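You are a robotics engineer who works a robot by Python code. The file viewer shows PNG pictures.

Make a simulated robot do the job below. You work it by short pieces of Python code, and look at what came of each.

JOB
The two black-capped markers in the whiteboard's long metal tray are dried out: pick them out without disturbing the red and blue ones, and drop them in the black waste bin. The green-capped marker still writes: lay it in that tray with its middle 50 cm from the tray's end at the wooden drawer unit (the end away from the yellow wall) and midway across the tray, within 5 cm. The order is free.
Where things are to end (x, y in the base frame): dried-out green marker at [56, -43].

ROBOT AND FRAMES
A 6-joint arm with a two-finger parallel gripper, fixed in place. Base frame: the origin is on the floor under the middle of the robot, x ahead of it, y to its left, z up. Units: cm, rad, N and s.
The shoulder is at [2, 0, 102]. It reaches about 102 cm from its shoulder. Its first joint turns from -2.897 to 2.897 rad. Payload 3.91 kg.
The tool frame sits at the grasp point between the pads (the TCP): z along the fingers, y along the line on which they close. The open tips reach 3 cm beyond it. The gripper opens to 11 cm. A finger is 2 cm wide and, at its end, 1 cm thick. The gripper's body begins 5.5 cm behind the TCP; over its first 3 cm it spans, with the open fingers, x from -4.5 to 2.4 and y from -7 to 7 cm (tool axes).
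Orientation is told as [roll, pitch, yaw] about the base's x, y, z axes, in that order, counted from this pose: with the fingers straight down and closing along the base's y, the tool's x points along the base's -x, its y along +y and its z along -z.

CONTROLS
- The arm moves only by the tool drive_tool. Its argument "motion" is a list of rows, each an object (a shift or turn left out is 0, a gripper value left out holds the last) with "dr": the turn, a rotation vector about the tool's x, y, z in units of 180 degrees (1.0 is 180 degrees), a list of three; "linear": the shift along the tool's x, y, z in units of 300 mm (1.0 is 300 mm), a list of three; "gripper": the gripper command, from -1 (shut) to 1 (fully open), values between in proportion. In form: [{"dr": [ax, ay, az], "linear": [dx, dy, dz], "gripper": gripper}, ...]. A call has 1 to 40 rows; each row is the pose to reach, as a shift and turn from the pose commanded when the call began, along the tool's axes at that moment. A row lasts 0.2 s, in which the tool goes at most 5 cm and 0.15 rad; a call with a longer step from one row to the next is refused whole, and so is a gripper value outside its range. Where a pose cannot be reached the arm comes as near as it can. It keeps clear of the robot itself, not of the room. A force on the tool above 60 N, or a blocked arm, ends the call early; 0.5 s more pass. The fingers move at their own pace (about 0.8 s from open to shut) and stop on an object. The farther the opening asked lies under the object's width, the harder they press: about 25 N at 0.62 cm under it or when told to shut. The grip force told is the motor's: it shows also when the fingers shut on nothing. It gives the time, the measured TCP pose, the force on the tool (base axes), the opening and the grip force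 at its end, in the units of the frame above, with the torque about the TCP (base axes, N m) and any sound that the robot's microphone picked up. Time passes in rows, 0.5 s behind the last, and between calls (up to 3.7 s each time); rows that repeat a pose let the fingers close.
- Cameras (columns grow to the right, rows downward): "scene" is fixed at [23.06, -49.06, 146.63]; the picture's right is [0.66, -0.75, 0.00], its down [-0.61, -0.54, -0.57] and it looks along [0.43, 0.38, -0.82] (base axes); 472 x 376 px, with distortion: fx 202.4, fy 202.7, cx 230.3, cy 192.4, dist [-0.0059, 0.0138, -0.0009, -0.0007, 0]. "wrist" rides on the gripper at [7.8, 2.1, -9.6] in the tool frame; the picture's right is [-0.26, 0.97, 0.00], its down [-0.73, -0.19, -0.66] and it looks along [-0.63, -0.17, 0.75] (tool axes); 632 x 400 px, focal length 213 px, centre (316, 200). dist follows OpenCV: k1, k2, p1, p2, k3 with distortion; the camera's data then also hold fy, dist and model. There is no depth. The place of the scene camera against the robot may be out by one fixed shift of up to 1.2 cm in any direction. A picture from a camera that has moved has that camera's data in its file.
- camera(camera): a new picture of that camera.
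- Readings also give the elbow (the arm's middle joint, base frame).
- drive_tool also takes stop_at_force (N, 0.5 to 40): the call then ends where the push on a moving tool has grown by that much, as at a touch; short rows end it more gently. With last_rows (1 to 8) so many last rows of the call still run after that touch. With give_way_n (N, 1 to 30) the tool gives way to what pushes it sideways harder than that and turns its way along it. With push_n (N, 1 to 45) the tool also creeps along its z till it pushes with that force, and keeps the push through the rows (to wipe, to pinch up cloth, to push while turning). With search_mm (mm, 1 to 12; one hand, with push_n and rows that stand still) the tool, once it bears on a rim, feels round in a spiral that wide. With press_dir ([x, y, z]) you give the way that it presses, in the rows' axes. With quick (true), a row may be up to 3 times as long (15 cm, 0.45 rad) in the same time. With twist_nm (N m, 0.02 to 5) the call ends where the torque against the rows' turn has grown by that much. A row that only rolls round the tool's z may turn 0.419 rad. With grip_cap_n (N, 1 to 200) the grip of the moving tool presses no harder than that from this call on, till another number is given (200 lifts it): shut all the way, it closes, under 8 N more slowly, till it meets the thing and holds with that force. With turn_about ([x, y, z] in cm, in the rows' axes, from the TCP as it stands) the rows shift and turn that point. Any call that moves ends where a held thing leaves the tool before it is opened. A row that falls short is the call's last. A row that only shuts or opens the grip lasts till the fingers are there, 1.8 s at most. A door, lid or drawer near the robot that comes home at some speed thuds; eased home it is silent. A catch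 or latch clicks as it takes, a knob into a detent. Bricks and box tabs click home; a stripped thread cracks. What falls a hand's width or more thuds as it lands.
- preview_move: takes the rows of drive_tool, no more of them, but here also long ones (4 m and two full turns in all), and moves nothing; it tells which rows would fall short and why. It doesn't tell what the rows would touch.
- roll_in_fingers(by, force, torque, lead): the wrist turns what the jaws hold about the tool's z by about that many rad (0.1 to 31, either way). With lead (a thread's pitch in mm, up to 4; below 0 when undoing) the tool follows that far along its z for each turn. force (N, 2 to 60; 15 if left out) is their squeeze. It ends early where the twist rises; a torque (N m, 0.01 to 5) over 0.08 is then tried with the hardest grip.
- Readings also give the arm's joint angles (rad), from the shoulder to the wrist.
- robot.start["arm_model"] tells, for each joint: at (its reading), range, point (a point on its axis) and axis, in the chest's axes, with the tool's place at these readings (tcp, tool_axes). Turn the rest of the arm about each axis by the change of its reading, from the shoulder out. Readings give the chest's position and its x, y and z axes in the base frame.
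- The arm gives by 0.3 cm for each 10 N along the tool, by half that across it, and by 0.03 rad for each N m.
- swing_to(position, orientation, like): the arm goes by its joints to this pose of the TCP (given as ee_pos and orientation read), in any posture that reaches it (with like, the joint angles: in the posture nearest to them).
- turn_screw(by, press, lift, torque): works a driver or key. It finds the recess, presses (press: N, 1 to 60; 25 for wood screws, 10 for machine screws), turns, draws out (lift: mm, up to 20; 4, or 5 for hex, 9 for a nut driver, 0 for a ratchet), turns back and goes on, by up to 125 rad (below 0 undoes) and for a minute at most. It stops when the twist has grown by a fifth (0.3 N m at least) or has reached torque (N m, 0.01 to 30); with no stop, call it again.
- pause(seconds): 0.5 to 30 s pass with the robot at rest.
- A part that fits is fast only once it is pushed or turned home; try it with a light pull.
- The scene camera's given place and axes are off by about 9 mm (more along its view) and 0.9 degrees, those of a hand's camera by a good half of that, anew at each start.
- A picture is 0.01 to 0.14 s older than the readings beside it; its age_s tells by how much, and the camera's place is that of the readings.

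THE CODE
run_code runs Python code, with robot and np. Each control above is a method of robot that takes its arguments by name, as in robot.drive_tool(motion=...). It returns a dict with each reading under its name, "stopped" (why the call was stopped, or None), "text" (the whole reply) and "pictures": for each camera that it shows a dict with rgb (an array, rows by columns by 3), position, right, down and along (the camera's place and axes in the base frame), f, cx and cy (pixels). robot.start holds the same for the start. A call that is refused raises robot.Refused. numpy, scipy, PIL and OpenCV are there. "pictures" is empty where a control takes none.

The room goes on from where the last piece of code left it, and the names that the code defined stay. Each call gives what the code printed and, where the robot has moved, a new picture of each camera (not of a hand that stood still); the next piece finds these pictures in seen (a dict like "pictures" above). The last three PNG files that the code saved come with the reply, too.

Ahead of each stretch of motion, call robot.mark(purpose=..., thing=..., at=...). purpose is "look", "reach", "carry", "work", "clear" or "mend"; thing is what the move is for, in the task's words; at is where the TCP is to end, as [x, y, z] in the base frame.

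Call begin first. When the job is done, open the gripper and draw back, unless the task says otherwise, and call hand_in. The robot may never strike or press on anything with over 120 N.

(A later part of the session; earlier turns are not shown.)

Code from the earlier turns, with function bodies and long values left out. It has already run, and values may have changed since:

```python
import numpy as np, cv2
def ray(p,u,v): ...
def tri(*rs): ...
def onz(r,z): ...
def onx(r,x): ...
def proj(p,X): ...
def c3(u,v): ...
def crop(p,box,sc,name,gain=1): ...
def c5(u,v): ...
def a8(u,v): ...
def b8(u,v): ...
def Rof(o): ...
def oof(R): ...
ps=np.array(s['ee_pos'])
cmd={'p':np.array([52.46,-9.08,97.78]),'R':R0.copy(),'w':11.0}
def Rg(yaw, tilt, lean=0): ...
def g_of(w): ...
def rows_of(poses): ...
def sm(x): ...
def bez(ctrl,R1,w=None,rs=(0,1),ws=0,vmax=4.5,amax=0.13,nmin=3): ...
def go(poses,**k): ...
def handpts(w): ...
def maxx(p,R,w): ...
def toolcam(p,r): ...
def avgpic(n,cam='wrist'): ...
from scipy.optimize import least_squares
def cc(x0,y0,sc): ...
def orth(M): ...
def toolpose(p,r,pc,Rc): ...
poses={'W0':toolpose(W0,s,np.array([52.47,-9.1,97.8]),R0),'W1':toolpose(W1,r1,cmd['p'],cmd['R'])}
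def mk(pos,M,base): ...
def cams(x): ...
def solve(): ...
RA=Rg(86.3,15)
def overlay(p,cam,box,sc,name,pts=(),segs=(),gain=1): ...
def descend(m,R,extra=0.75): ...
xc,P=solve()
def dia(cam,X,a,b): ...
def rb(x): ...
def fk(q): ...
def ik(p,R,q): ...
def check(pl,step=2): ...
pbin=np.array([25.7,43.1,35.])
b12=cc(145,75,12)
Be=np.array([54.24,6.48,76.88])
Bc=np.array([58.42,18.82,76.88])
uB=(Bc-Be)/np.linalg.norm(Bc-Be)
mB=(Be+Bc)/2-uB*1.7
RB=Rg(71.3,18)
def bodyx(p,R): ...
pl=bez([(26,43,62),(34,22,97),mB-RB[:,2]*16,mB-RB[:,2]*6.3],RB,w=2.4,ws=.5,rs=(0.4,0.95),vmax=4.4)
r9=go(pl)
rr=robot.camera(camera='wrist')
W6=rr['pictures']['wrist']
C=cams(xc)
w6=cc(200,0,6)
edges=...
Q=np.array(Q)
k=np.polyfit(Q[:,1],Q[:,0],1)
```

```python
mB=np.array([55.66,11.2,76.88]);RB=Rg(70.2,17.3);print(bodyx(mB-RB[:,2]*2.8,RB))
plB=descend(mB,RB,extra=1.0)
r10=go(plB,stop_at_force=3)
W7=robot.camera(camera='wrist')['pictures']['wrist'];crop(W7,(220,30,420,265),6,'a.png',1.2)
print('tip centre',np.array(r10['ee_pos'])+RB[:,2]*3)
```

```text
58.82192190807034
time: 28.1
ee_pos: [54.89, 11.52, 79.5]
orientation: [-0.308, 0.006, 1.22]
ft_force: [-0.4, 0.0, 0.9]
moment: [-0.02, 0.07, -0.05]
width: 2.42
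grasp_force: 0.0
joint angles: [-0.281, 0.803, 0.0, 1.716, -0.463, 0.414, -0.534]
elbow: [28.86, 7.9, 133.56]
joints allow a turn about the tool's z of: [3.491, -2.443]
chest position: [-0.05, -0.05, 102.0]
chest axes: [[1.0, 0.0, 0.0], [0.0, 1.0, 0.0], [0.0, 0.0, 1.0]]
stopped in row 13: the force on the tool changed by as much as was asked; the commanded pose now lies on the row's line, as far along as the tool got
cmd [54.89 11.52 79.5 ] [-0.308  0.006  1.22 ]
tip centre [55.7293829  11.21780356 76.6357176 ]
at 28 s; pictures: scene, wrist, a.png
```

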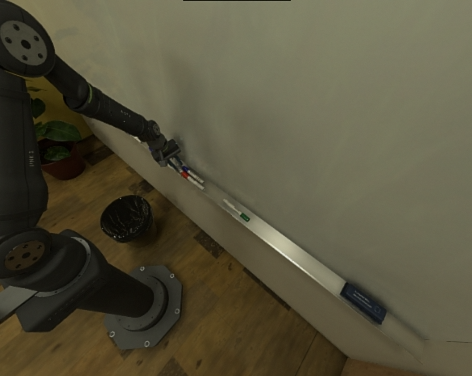

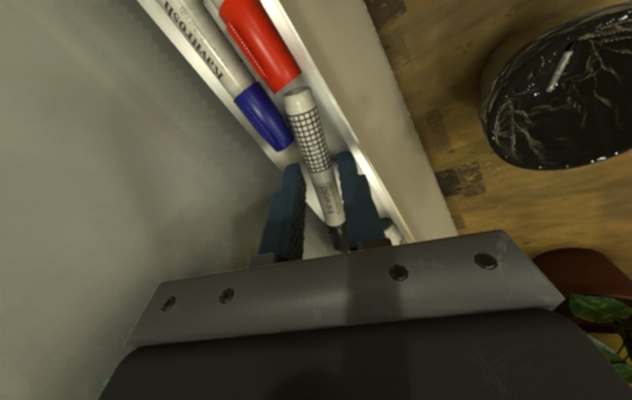

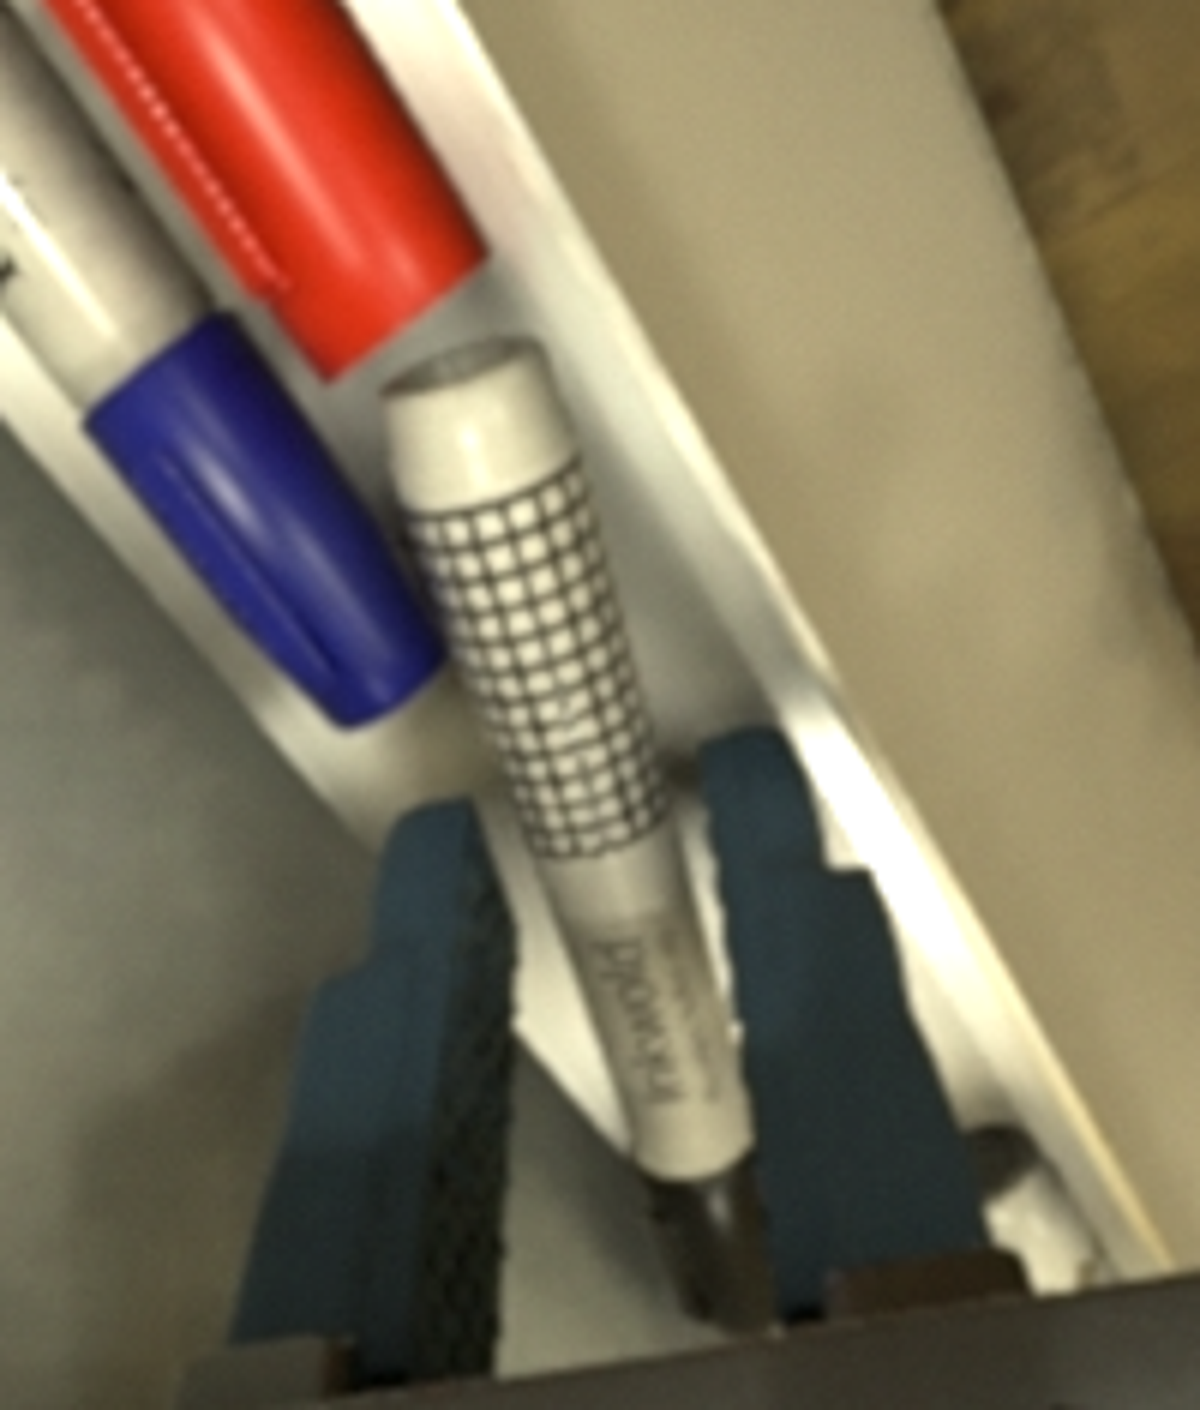

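```python
cmd['R']=RB.copy();cmd['p']=np.array([*plB[-1][0][:2],79.55])
def shut(R,dz=0.12):
    p=cmd['p'].copy();d=np.array([0,0,dz])
    return go([(p-d*.2,R,0),(p-d*.5,R,0),(p-d*.8,R,0),(p-d,R,0)],grip_cap_n=12)
r11=shut(RB)
if 1.35<r11['width']<1.9 and r11['grasp_force']>8:
    robot.mark(purpose='carry',thing='second black-capped marker',at=pbin.tolist())
    r12=go(bez([cmd['p']-RB[:,2]*7],RB,vmax=2.0))
```

```text
time: 29.8
ee_pos: [54.86, 11.53, 79.47]
orientation: [-0.307, 0.004, 1.22]
ft_force: [-0.1, -0.2, 2.0]
moment: [-0.01, -0.01, 0.0]
width: 1.64
grasp_force: 11.7
joint angles: [-0.283, 0.803, 0.0, 1.717, -0.466, 0.414, -0.531]
elbow: [28.86, 7.9, 133.56]
joints allow a turn about the tool's z of: [3.491, -2.443]
chest position: [-0.06, -0.05, 102.0]
chest axes: [[1.0, 0.0, 0.0001], [0.0, 1.0, 0.0], [-0.0001, 0.0, 1.0]]
cmd [54.76 11.52 79.43] [-0.302  0.     1.225]
time: 31.6
ee_pos: [52.69, 12.11, 86.18]
orientation: [-0.307, 0.003, 1.221]
ft_force: [0.0, -0.3, 0.1]
moment: [0.0, -0.03, 0.0]
width: 1.19
grasp_force: 0.1
joint angles: [-0.309, 0.642, 0.0, 1.77, -0.386, 0.518, -0.597]
elbow: [23.68, 6.9, 137.36]
joints allow a turn about the tool's z of: [3.491, -2.443]
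chest position: [-0.05, -0.05, 102.0]
chest axes: [[1.0, 0.0, 0.0], [0.0, 1.0, 0.0], [0.0, 0.0, 1.0]]
stopped in row 6: the held thing left the tool; the commanded pose is now the measured one
cmd [52.69 12.11 86.18] [-0.307  0.003  1.221]
at 32 s; pictures: scene, wrist
```

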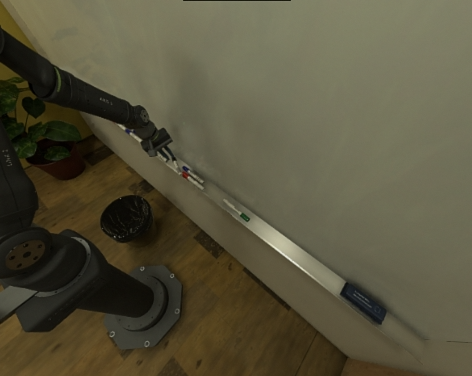

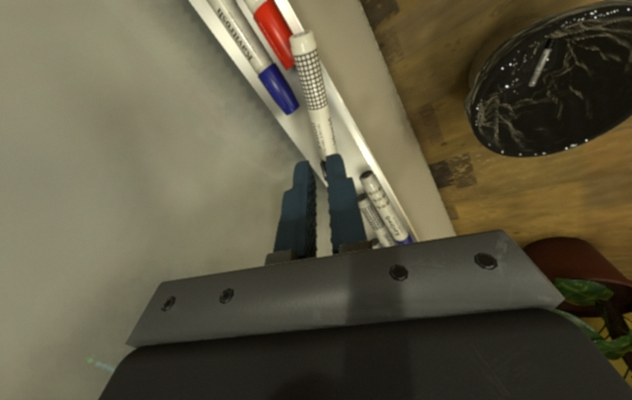

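```python
W8a=seen['wrist']
W8=avgpic(3);S3=avgpic(4,'scene')
print(np.abs(W8['rgb'].astype(int)-W8a['rgb']).max())
poses['W8']=toolpose(W8,r12,cmd['p'],cmd['R']);C=cams(xc)
overlay(W8,C['W8'],(200,0,440,265),6,'a.png',[[56.64,8.6,76.9],[54.12,5.97,76.9],[53.89,16.86,76.95],[55.68,19.45,76.95]],[([59.3,0,76.1],[59.3,30,76.1])],gain=1.2)
crop(S3,(140,130,220,200),16,'b.png',1.4)
```

```text
196
at 32 s; pictures: a.png, b.png
```

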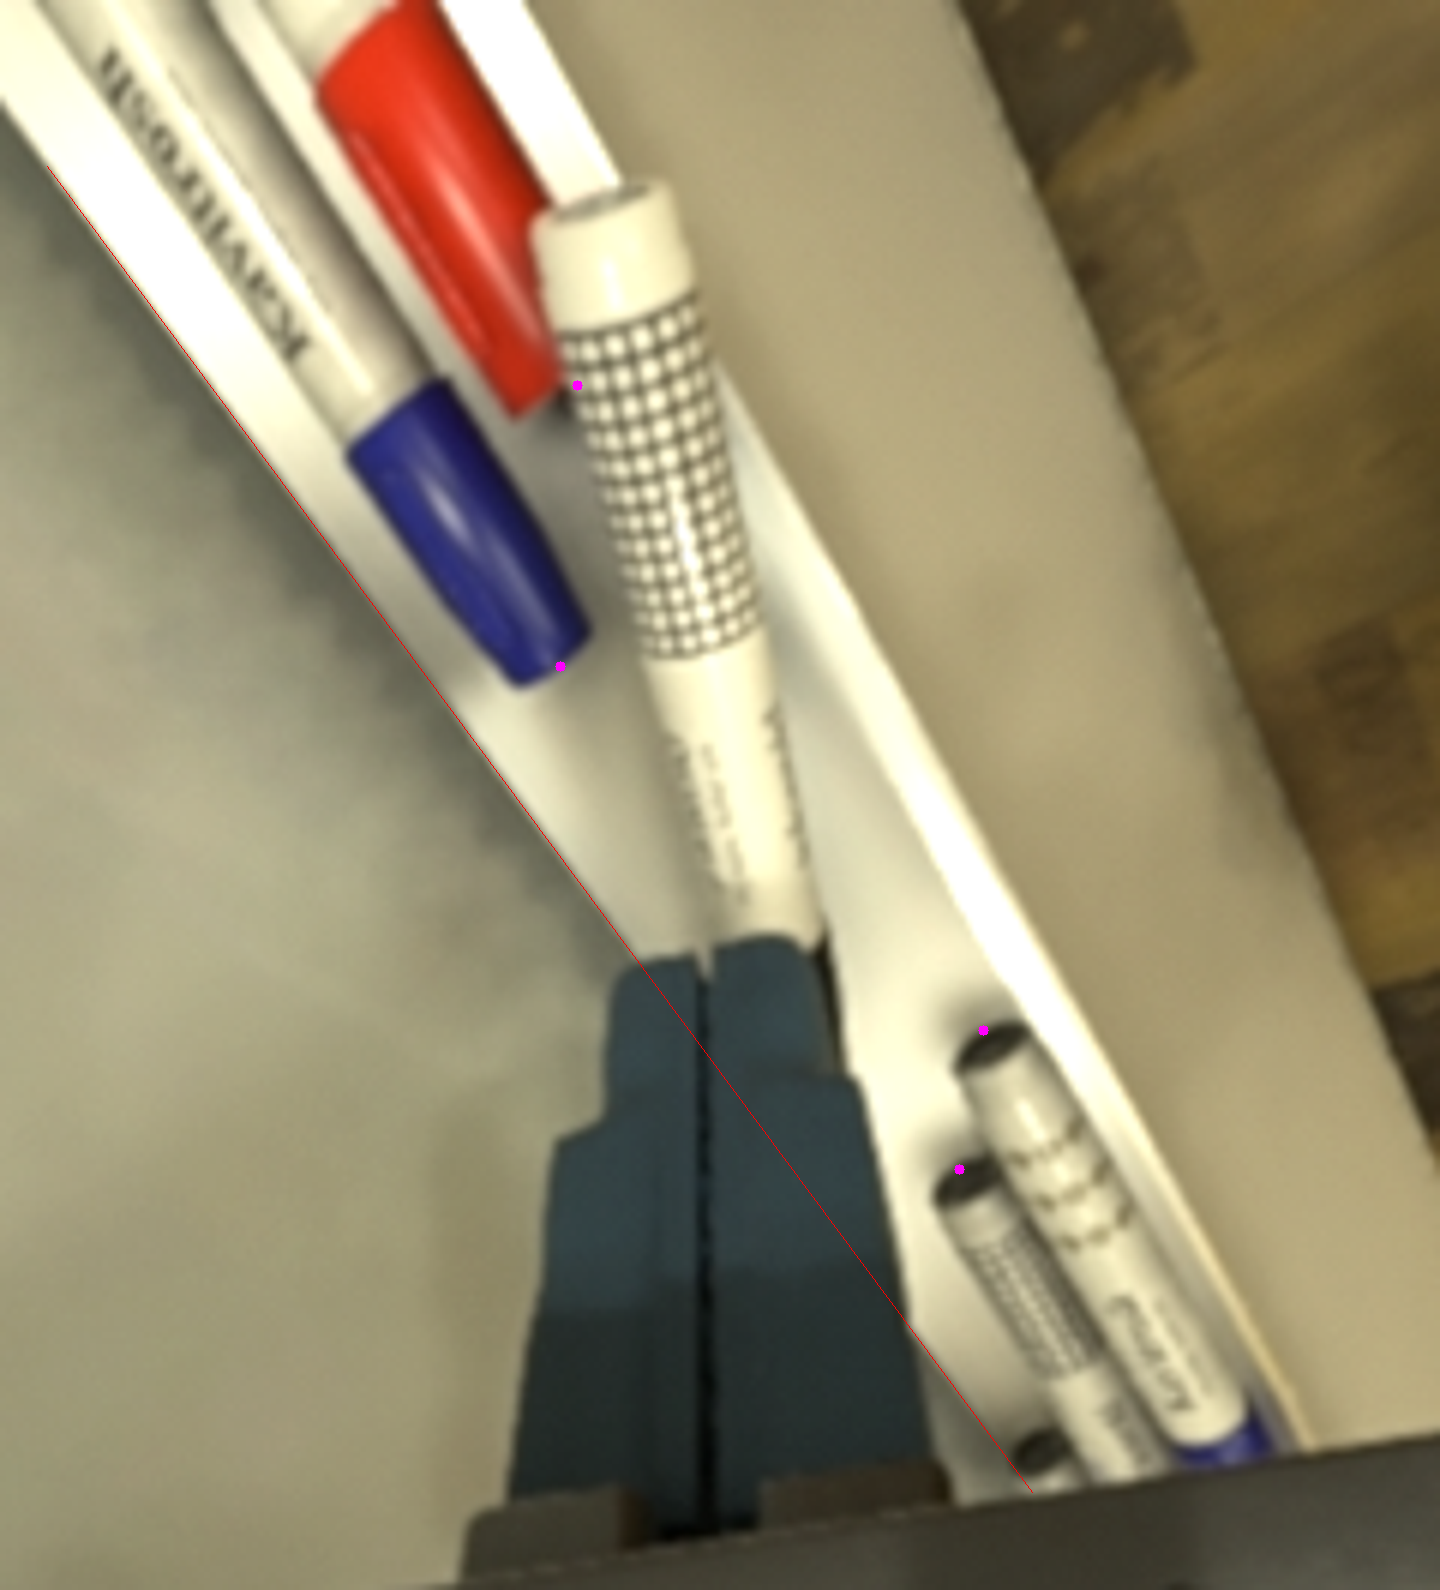

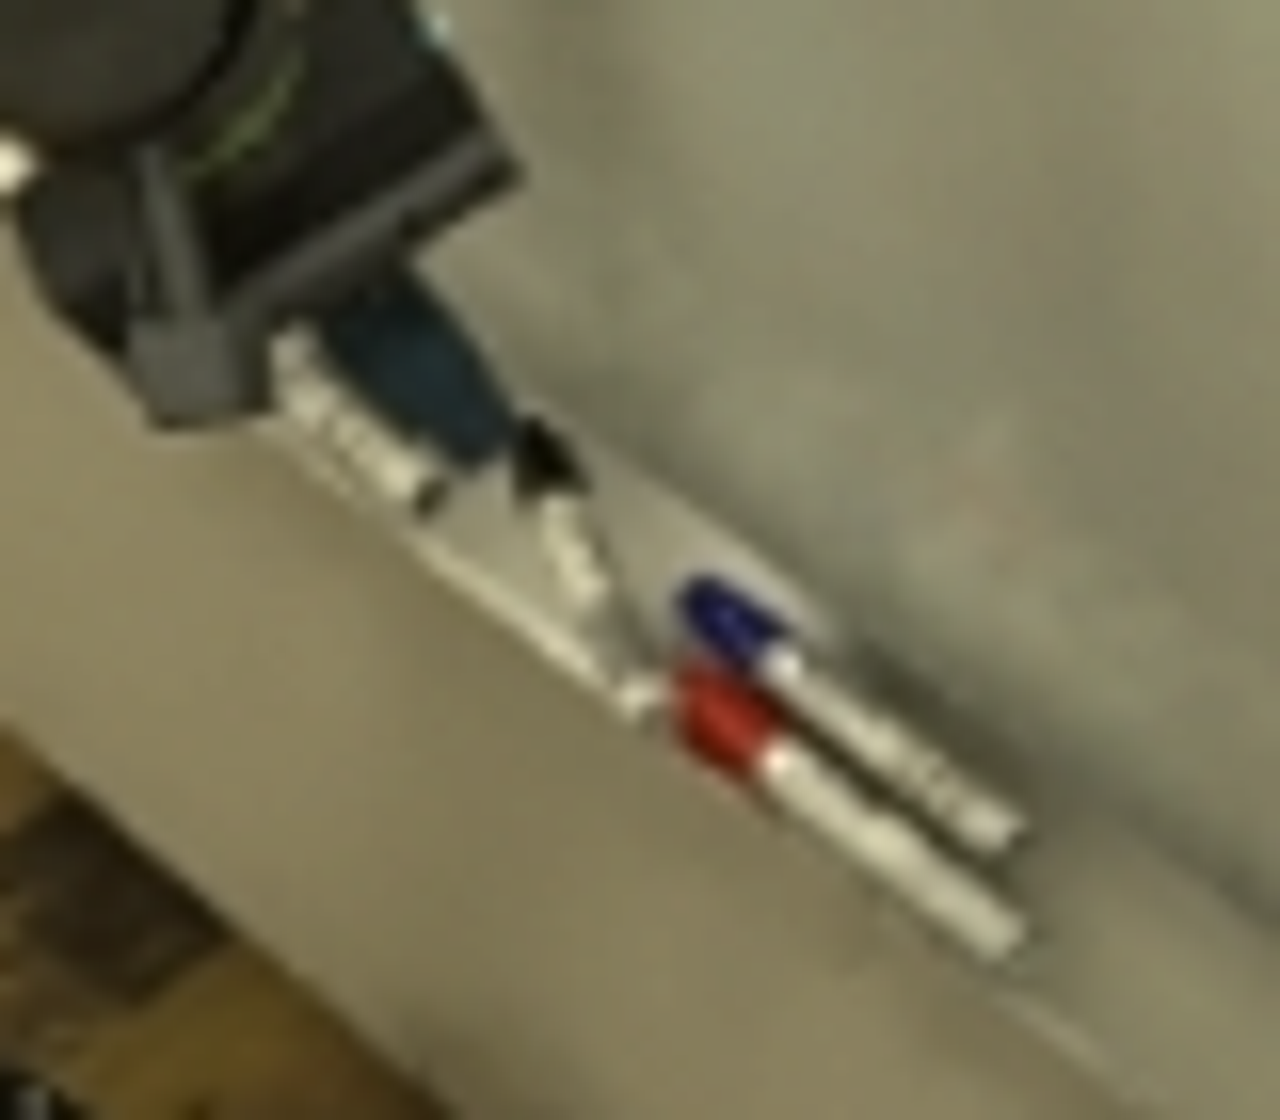

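```python
s16=cc(140,130,16)
def midray(cam,a,b):
    ra,rb_=ray(cam,*a),ray(cam,*b);d=ra[1]+rb_[1];return ra[0],d/np.linalg.norm(d)
e8=[(0.0,(533,222),(668,180)),(0.95,(557,337),(697,290)),(4.76,(641,655),(762,625)),(9.9,(722,948),(826,925))]
sob=[(0,s16(645,703)),(9.9,s16(555,487)),(13.3,s16(530,437))]
def ax(x): return np.array([np.sin(x[3])*np.cos(x[4]),np.cos(x[3])*np.cos(x[4]),-np.sin(x[4])])
def rf(x):
    u=ax(x);e=[]
    for t,a,b in e8:
        o,d=midray(C['W8'],w6(*a),w6(*b));e+=list(np.cross(x[:3]+u*t-o,d)/.08)
    for t,q in sob:
        o,d=ray(C['S'],*q);e+=list(np.cross(x[:3]+u*t-np.array([.3,0,0])-o,d)/.3)
    e.append(((x[:3]+u*12)[2]-76.9)/.1)
    return e
o=least_squares(rf,[52.8,5,78.4,.35,.12]);xb=o.x;uB=ax(xb)
print(xb[:3].round(2),np.degrees(xb[3:]).round(1),o.fun.round(1))
for t,a,b in e8: print(t,(xb[:3]+uB*t).round(2),round(dia(C['W8'],xb[:3]+uB*t,w6(*a),w6(*b)),2))
for t in (6,6.7,7.5,13.4): print(t,(xb[:3]+uB*t).round(2))
print('S check blue cap',onz(ray(C['S'],*s16(695,597)),76.9).round(2),'red',onz(ray(C['S'],*s16(685,690)),76.9).round(2))
overlay(W8a,C['W8'],(200,0,440,265),6,'a.png',[xb[:3]+uB*t for t in (0,4.76,6.7,9.9,13.4)],gain=1.2)
```

```text
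[52.15  4.88 78.35] [24.1  7.2] [-0.3  0.2 -0.1  0.6 -0.1  0.3  0.4 -0.2  0.2 -0.5  0.8  0.1 -0.6 -0.6
 -0.7  0.3 -0.9 -0.7 -1.  -0.1 -0.5 -0.7]
0.0 [52.15  4.88 78.35] 1.49
0.95 [52.54  5.74 78.23] 1.64
4.76 [54.08  9.19 77.75] 1.66
9.9 [56.17 13.84 77.1 ] 1.73
6 [54.59 10.31 77.59]
6.7 [54.87 10.94 77.5 ]
7.5 [55.19 11.67 77.4 ]
13.4 [57.59 17.01 76.66]
S check blue cap [56.25  7.77 76.9 ] red [53.77  5.32 76.9 ]
at 32 s; pictures: a.png
```

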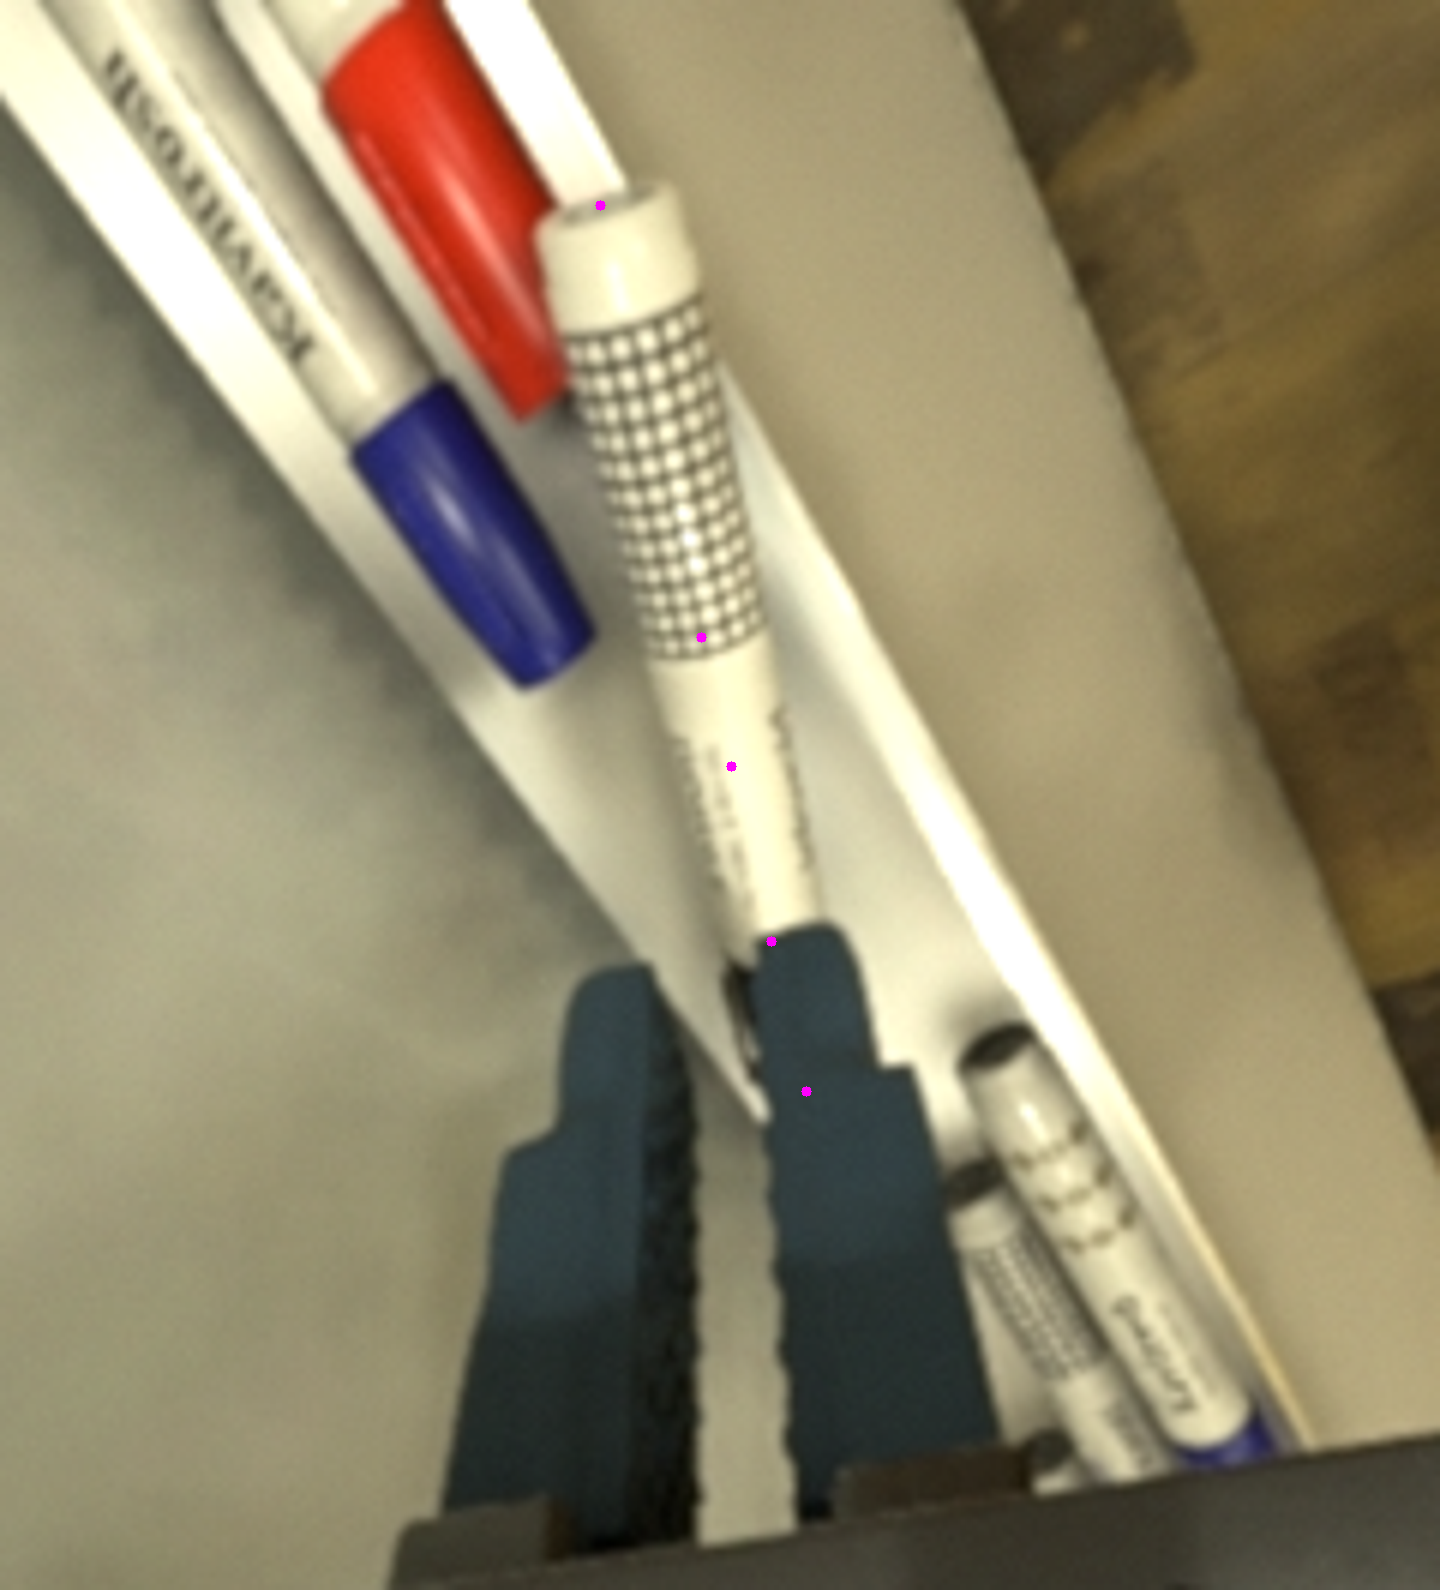

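```python
mB=xb[:3]+uB*7.6;RB=Rg(90-np.degrees(xb[3]),15.5);print(mB,bodyx(mB-RB[:,2]*2.3,RB))
robot.mark(purpose='mend',thing='second black-capped marker',at=(mB-RB[:,2]*2.3).round(1).tolist())
r13=go(bez([mB-RB[:,2]*4.7],RB,w=2.2,vmax=1.6))
W9=avgpic(2);poses['W9']=toolpose(W9,r13,cmd['p'],cmd['R']);C=cams(xc)
overlay(W9,C['W9'],(200,0,440,265),6,'a.png',[xb[:3]+uB*t for t in (0,4.76,7.6,9.9,13.4)],gain=1.2)
```

```text
[55.23516171 11.7579757  77.3895008 ] 58.886937983638106
time: 33.8
ee_pos: [54.22, 12.35, 81.72]
orientation: [-0.272, -0.004, 1.154]
ft_force: [0.4, -0.5, -0.3]
moment: [0.02, -0.02, -0.01]
width: 2.21
grasp_force: 0.0
joint angles: [-0.298, 0.756, 0.0, 1.714, -0.379, 0.492, -0.536]
elbow: [27.75, 7.56, 134.67]
joints allow a turn about the tool's z of: [3.491, -2.443]
chest position: [-0.05, -0.05, 102.0]
chest axes: [[1.0, 0.0, 0.0], [0.0, 1.0, 0.0], [0.0, 0.0, 1.0]]
cmd [54.09 12.27 81.92] [-0.271 -0.     1.15 ]
at 34 s; pictures: scene, wrist, a.png
```

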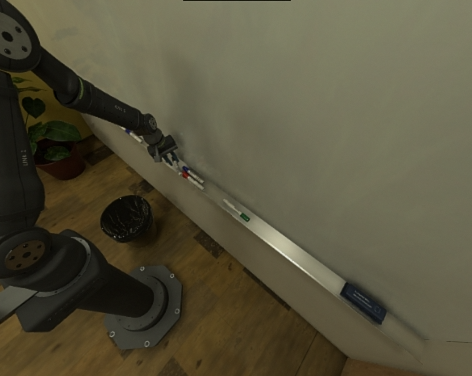

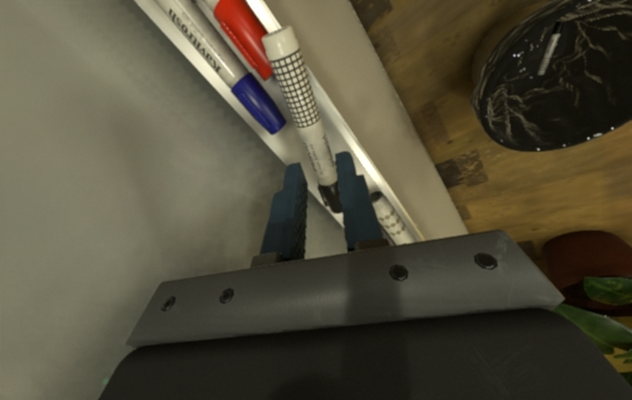

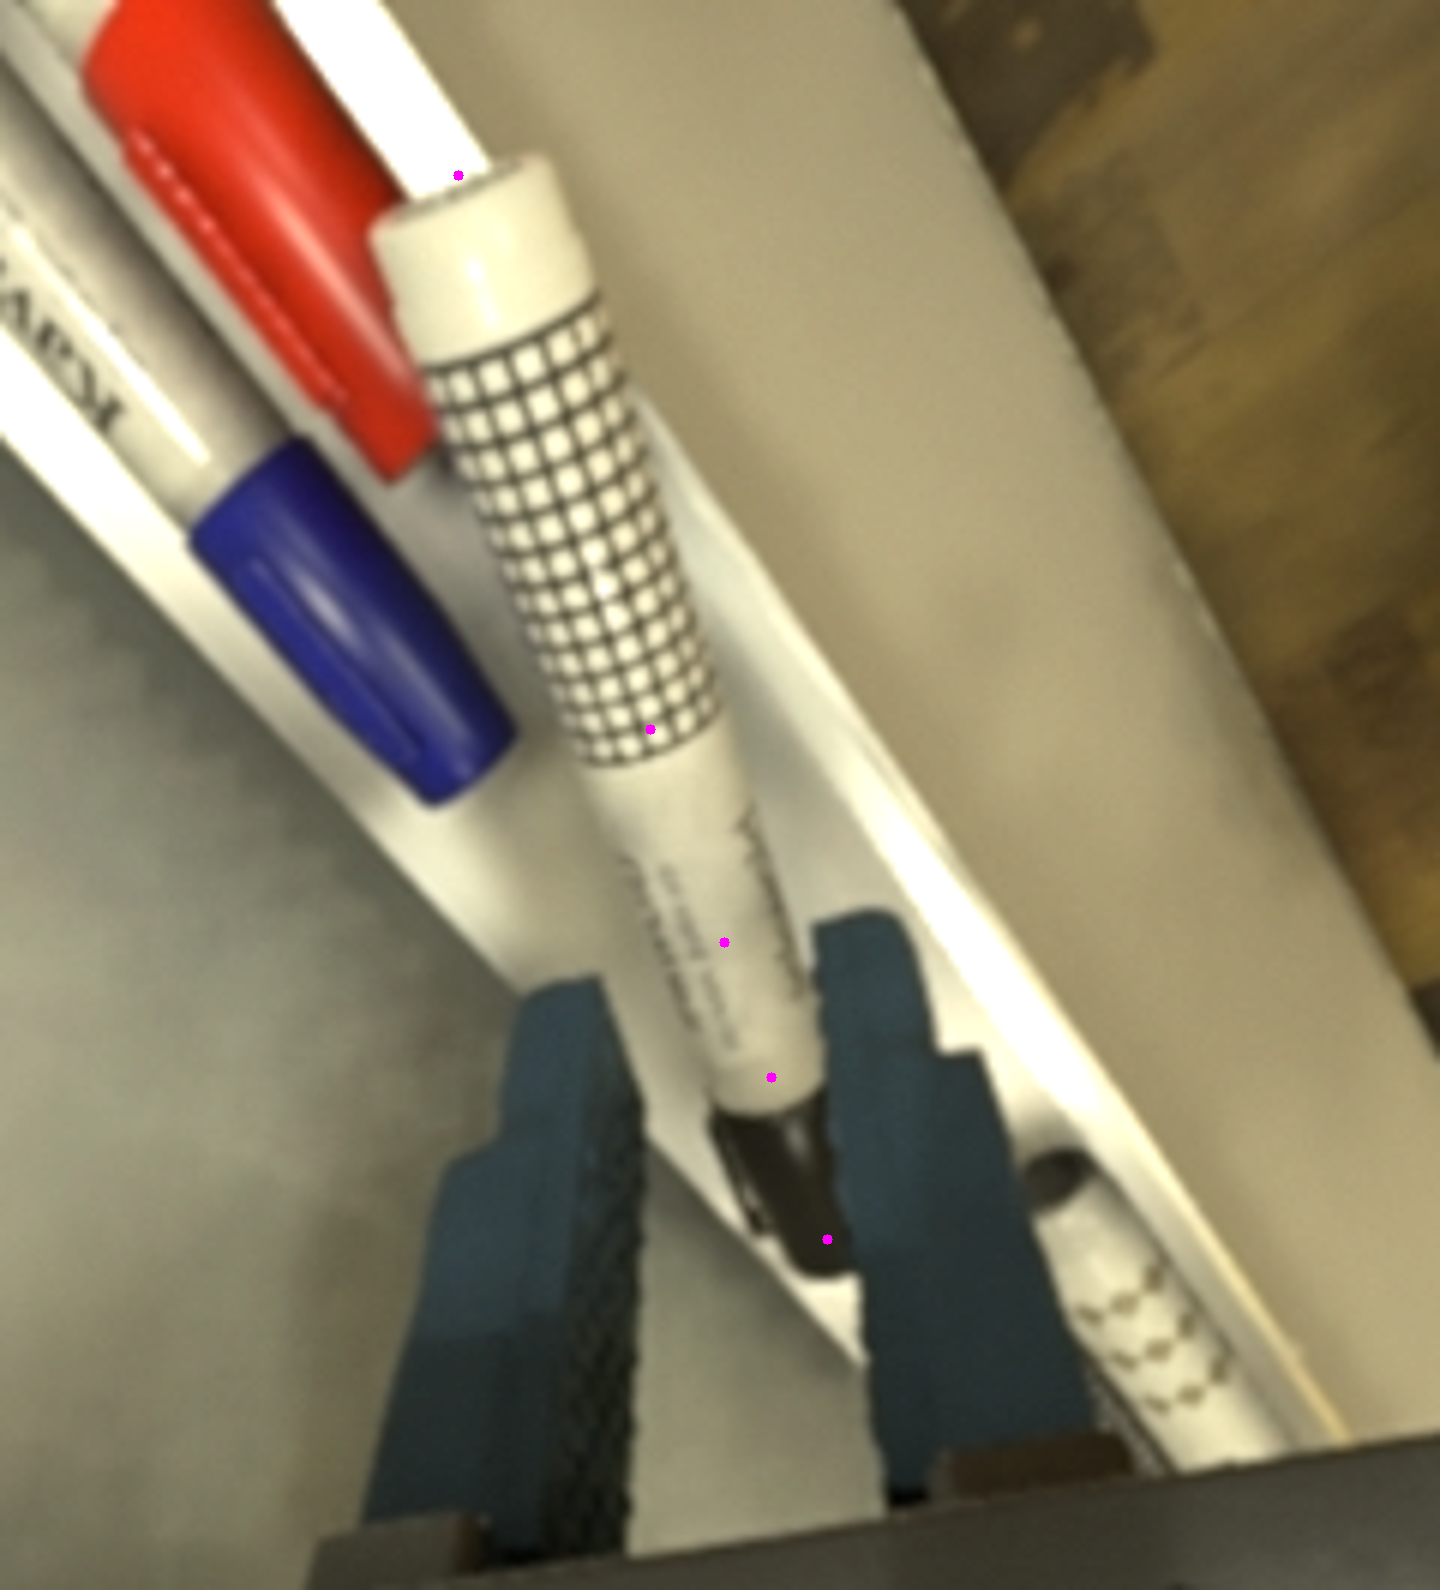

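```python
print(poses['W9'][1].T@(mB-poses['W9'][0]))
offs=[4.3,3.85,3.4,3.05,2.85,2.7,2.57,2.44,2.31,2.18,2.05,1.92,1.8]
plB=[(mB-RB[:,2]*d,RB,None) for d in offs]
r14=go(plB,stop_at_force=3)
W10=avgpic(2);crop(W10,(220,30,420,265),6,'a.png',1.2)
tp=toolpose(W10,r14,np.array(r14['ee_pos']),RB);print('marker in tool',tp[1].T@(mB-tp[0]),'tip',tp[0]+3*RB[:,2])
```

```text
[0.08224686 0.02953437 4.53306327]
time: 36.1
ee_pos: [54.61, 12.05, 79.78]
orientation: [-0.277, -0.004, 1.154]
ft_force: [-1.8, 0.1, 0.8]
moment: [-0.04, -0.15, 0.01]
width: 2.21
grasp_force: 0.1
joint angles: [-0.291, 0.803, 0.0, 1.698, -0.407, 0.457, -0.513]
elbow: [29.05, 8.31, 133.14]
joints allow a turn about the tool's z of: [3.491, -2.443]
chest position: [-0.06, -0.05, 102.0]
chest axes: [[1.0, 0.0, 0.0001], [0.0, 1.0, 0.0], [-0.0001, 0.0, 1.0]]
stopped in row 9: the force on the tool changed by as much as was asked; the commanded pose now lies on the row's line, as far along as the tool got
cmd [54.61 12.05 79.78] [-0.277 -0.004  1.154]
marker in tool [0.00564236 0.00535682 2.44799189] tip [55.3640587  11.69789521 76.8560983 ]
at 36 s; pictures: scene, wrist, a.png
```

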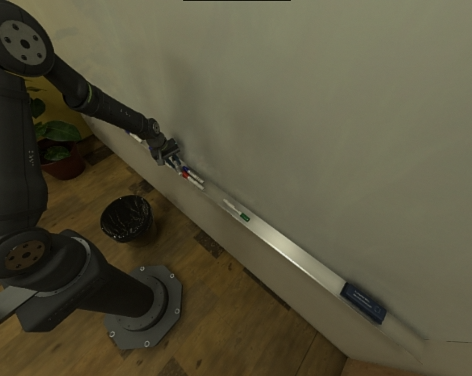

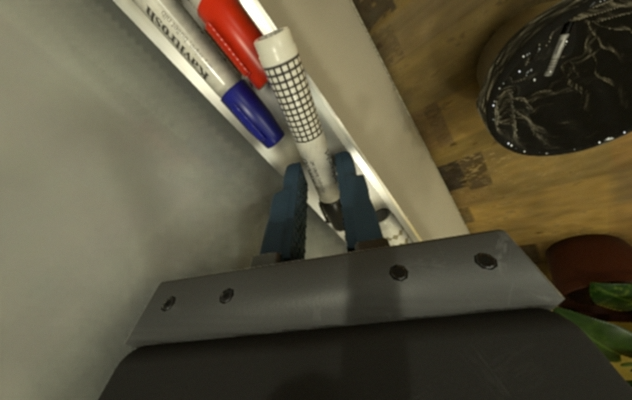

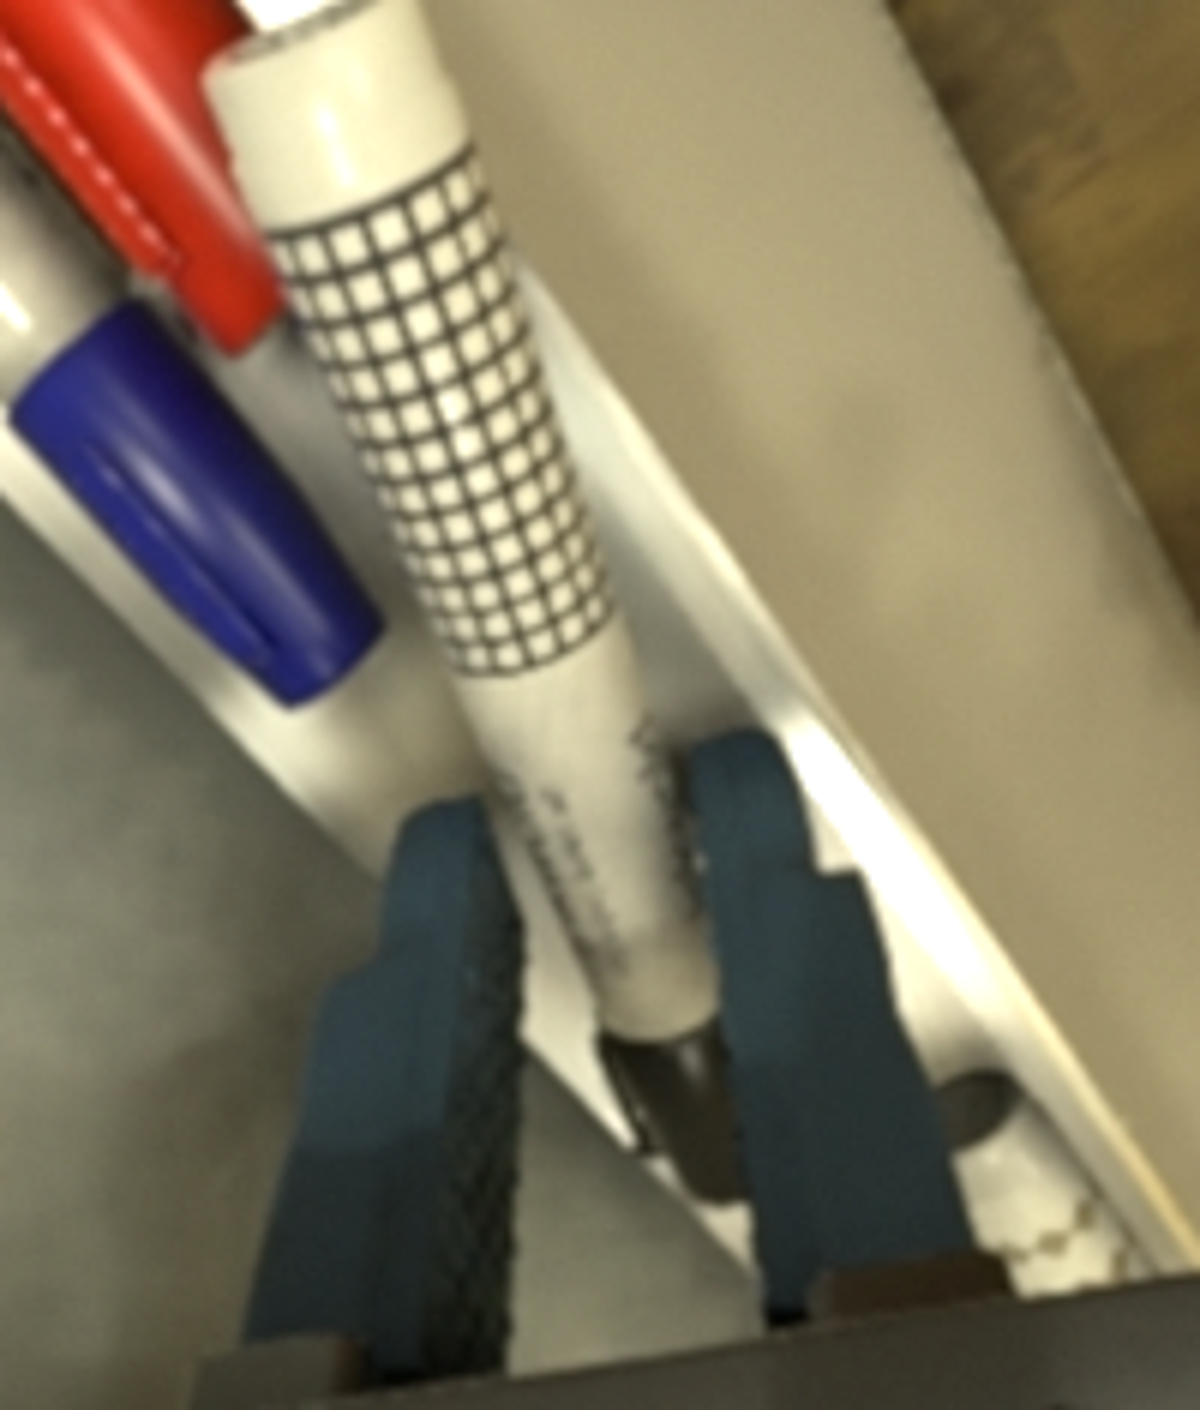

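```python
cmd['R']=RB.copy();cmd['p']=mB-RB[:,2]*2.45
tip=cmd['p']+3*RB[:,2];yawB=90-np.degrees(xb[3])
pl=[]
for f,g in ((.6,.2),(1,.5),(1,.8),(1,1)):
    R=Rg(yawB,15.5+f);pl.append((tip-np.array([0,0,.2*g])-3*R[:,2],R,0))
RB=pl[-1][1]
r15=go(pl,grip_cap_n=12)
W11=avgpic(2);crop(W11,(220,10,420,265),6,'a.png',1.2)
```

```text
time: 37.5
ee_pos: [54.54, 12.13, 79.67]
orientation: [-0.294, 0.003, 1.157]
ft_force: [0.8, -1.2, 4.1]
moment: [-0.01, -0.04, 0.03]
width: 1.6
grasp_force: 12.1
joint angles: [-0.298, 0.806, 0.0, 1.703, -0.452, 0.45, -0.466]
elbow: [29.22, 8.2, 133.14]
joints allow a turn about the tool's z of: [3.491, -2.443]
chest position: [-0.06, -0.05, 102.0]
chest axes: [[1.0, 0.0, 0.0001], [0.0, 1.0, 0.0], [-0.0001, 0.0, 1.0]]
cmd [54.59 12.05 79.54] [-0.288  0.     1.15 ]
at 38 s; pictures: scene, wrist, a.png
```

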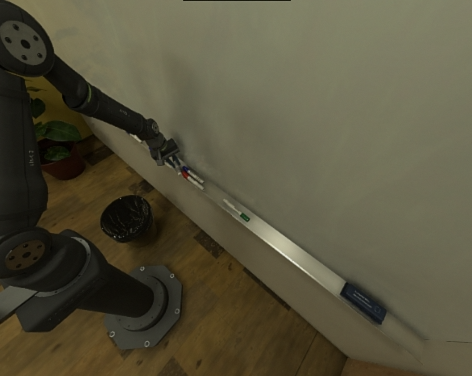

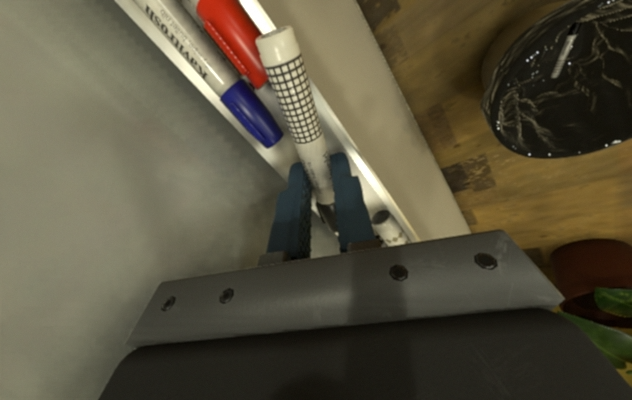

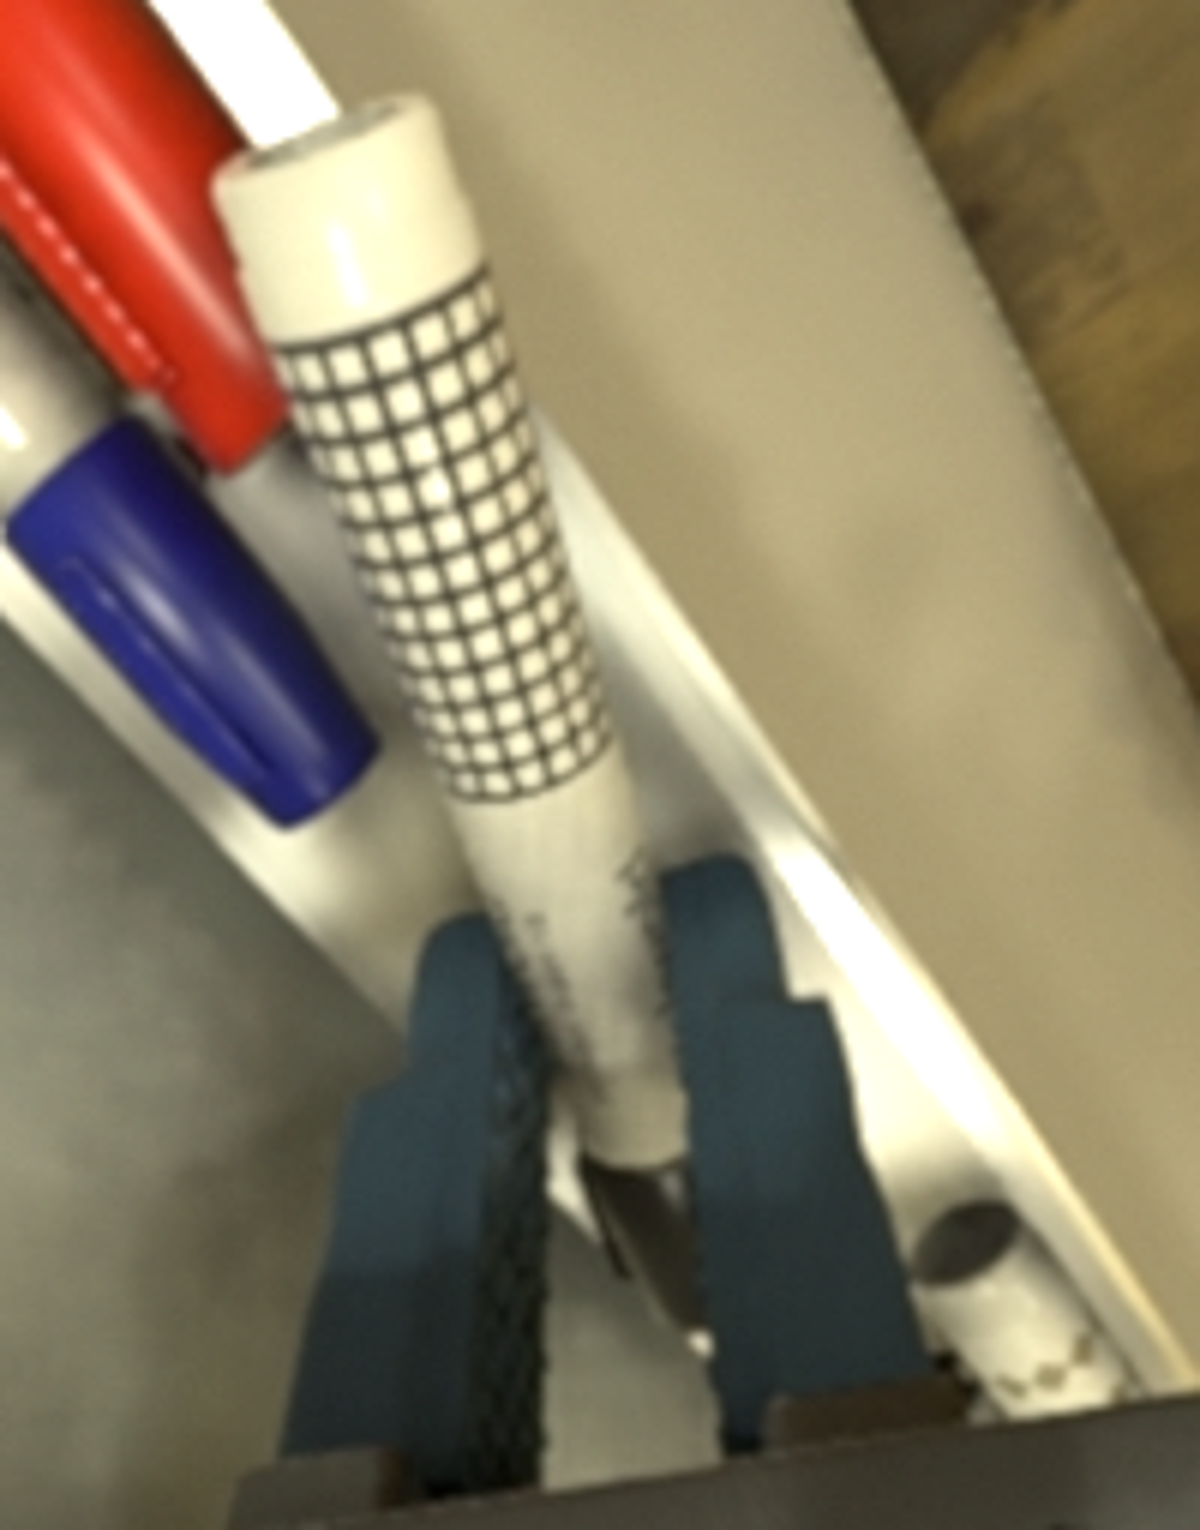

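```python
robot.mark(purpose='carry',thing='second black-capped marker',at=pbin.tolist())
r16=go(bez([cmd['p']+np.array([-.3,.1,4.0])],RB,vmax=1.5))
W12=avgpic(2);crop(W12,(220,10,420,265),6,'a.png',1.2)
```

```text
time: 38.9
ee_pos: [54.31, 12.26, 83.7]
orientation: [-0.292, 0.001, 1.154]
ft_force: [-0.9, -0.6, 0.3]
moment: [0.0, 0.04, 0.0]
width: 1.6
grasp_force: 11.9
joint angles: [-0.302, 0.717, 0.0, 1.714, -0.391, 0.522, -0.531]
elbow: [26.03, 7.63, 135.77]
joints allow a turn about the tool's z of: [3.491, -2.443]
chest position: [-0.06, -0.05, 102.0]
chest axes: [[1.0, 0.0, 0.0001], [0.0, 1.0, 0.0], [-0.0001, 0.0, 1.0]]
cmd [54.29 12.15 83.54] [-0.288  0.     1.15 ]
at 39 s; pictures: scene, wrist, a.png
```

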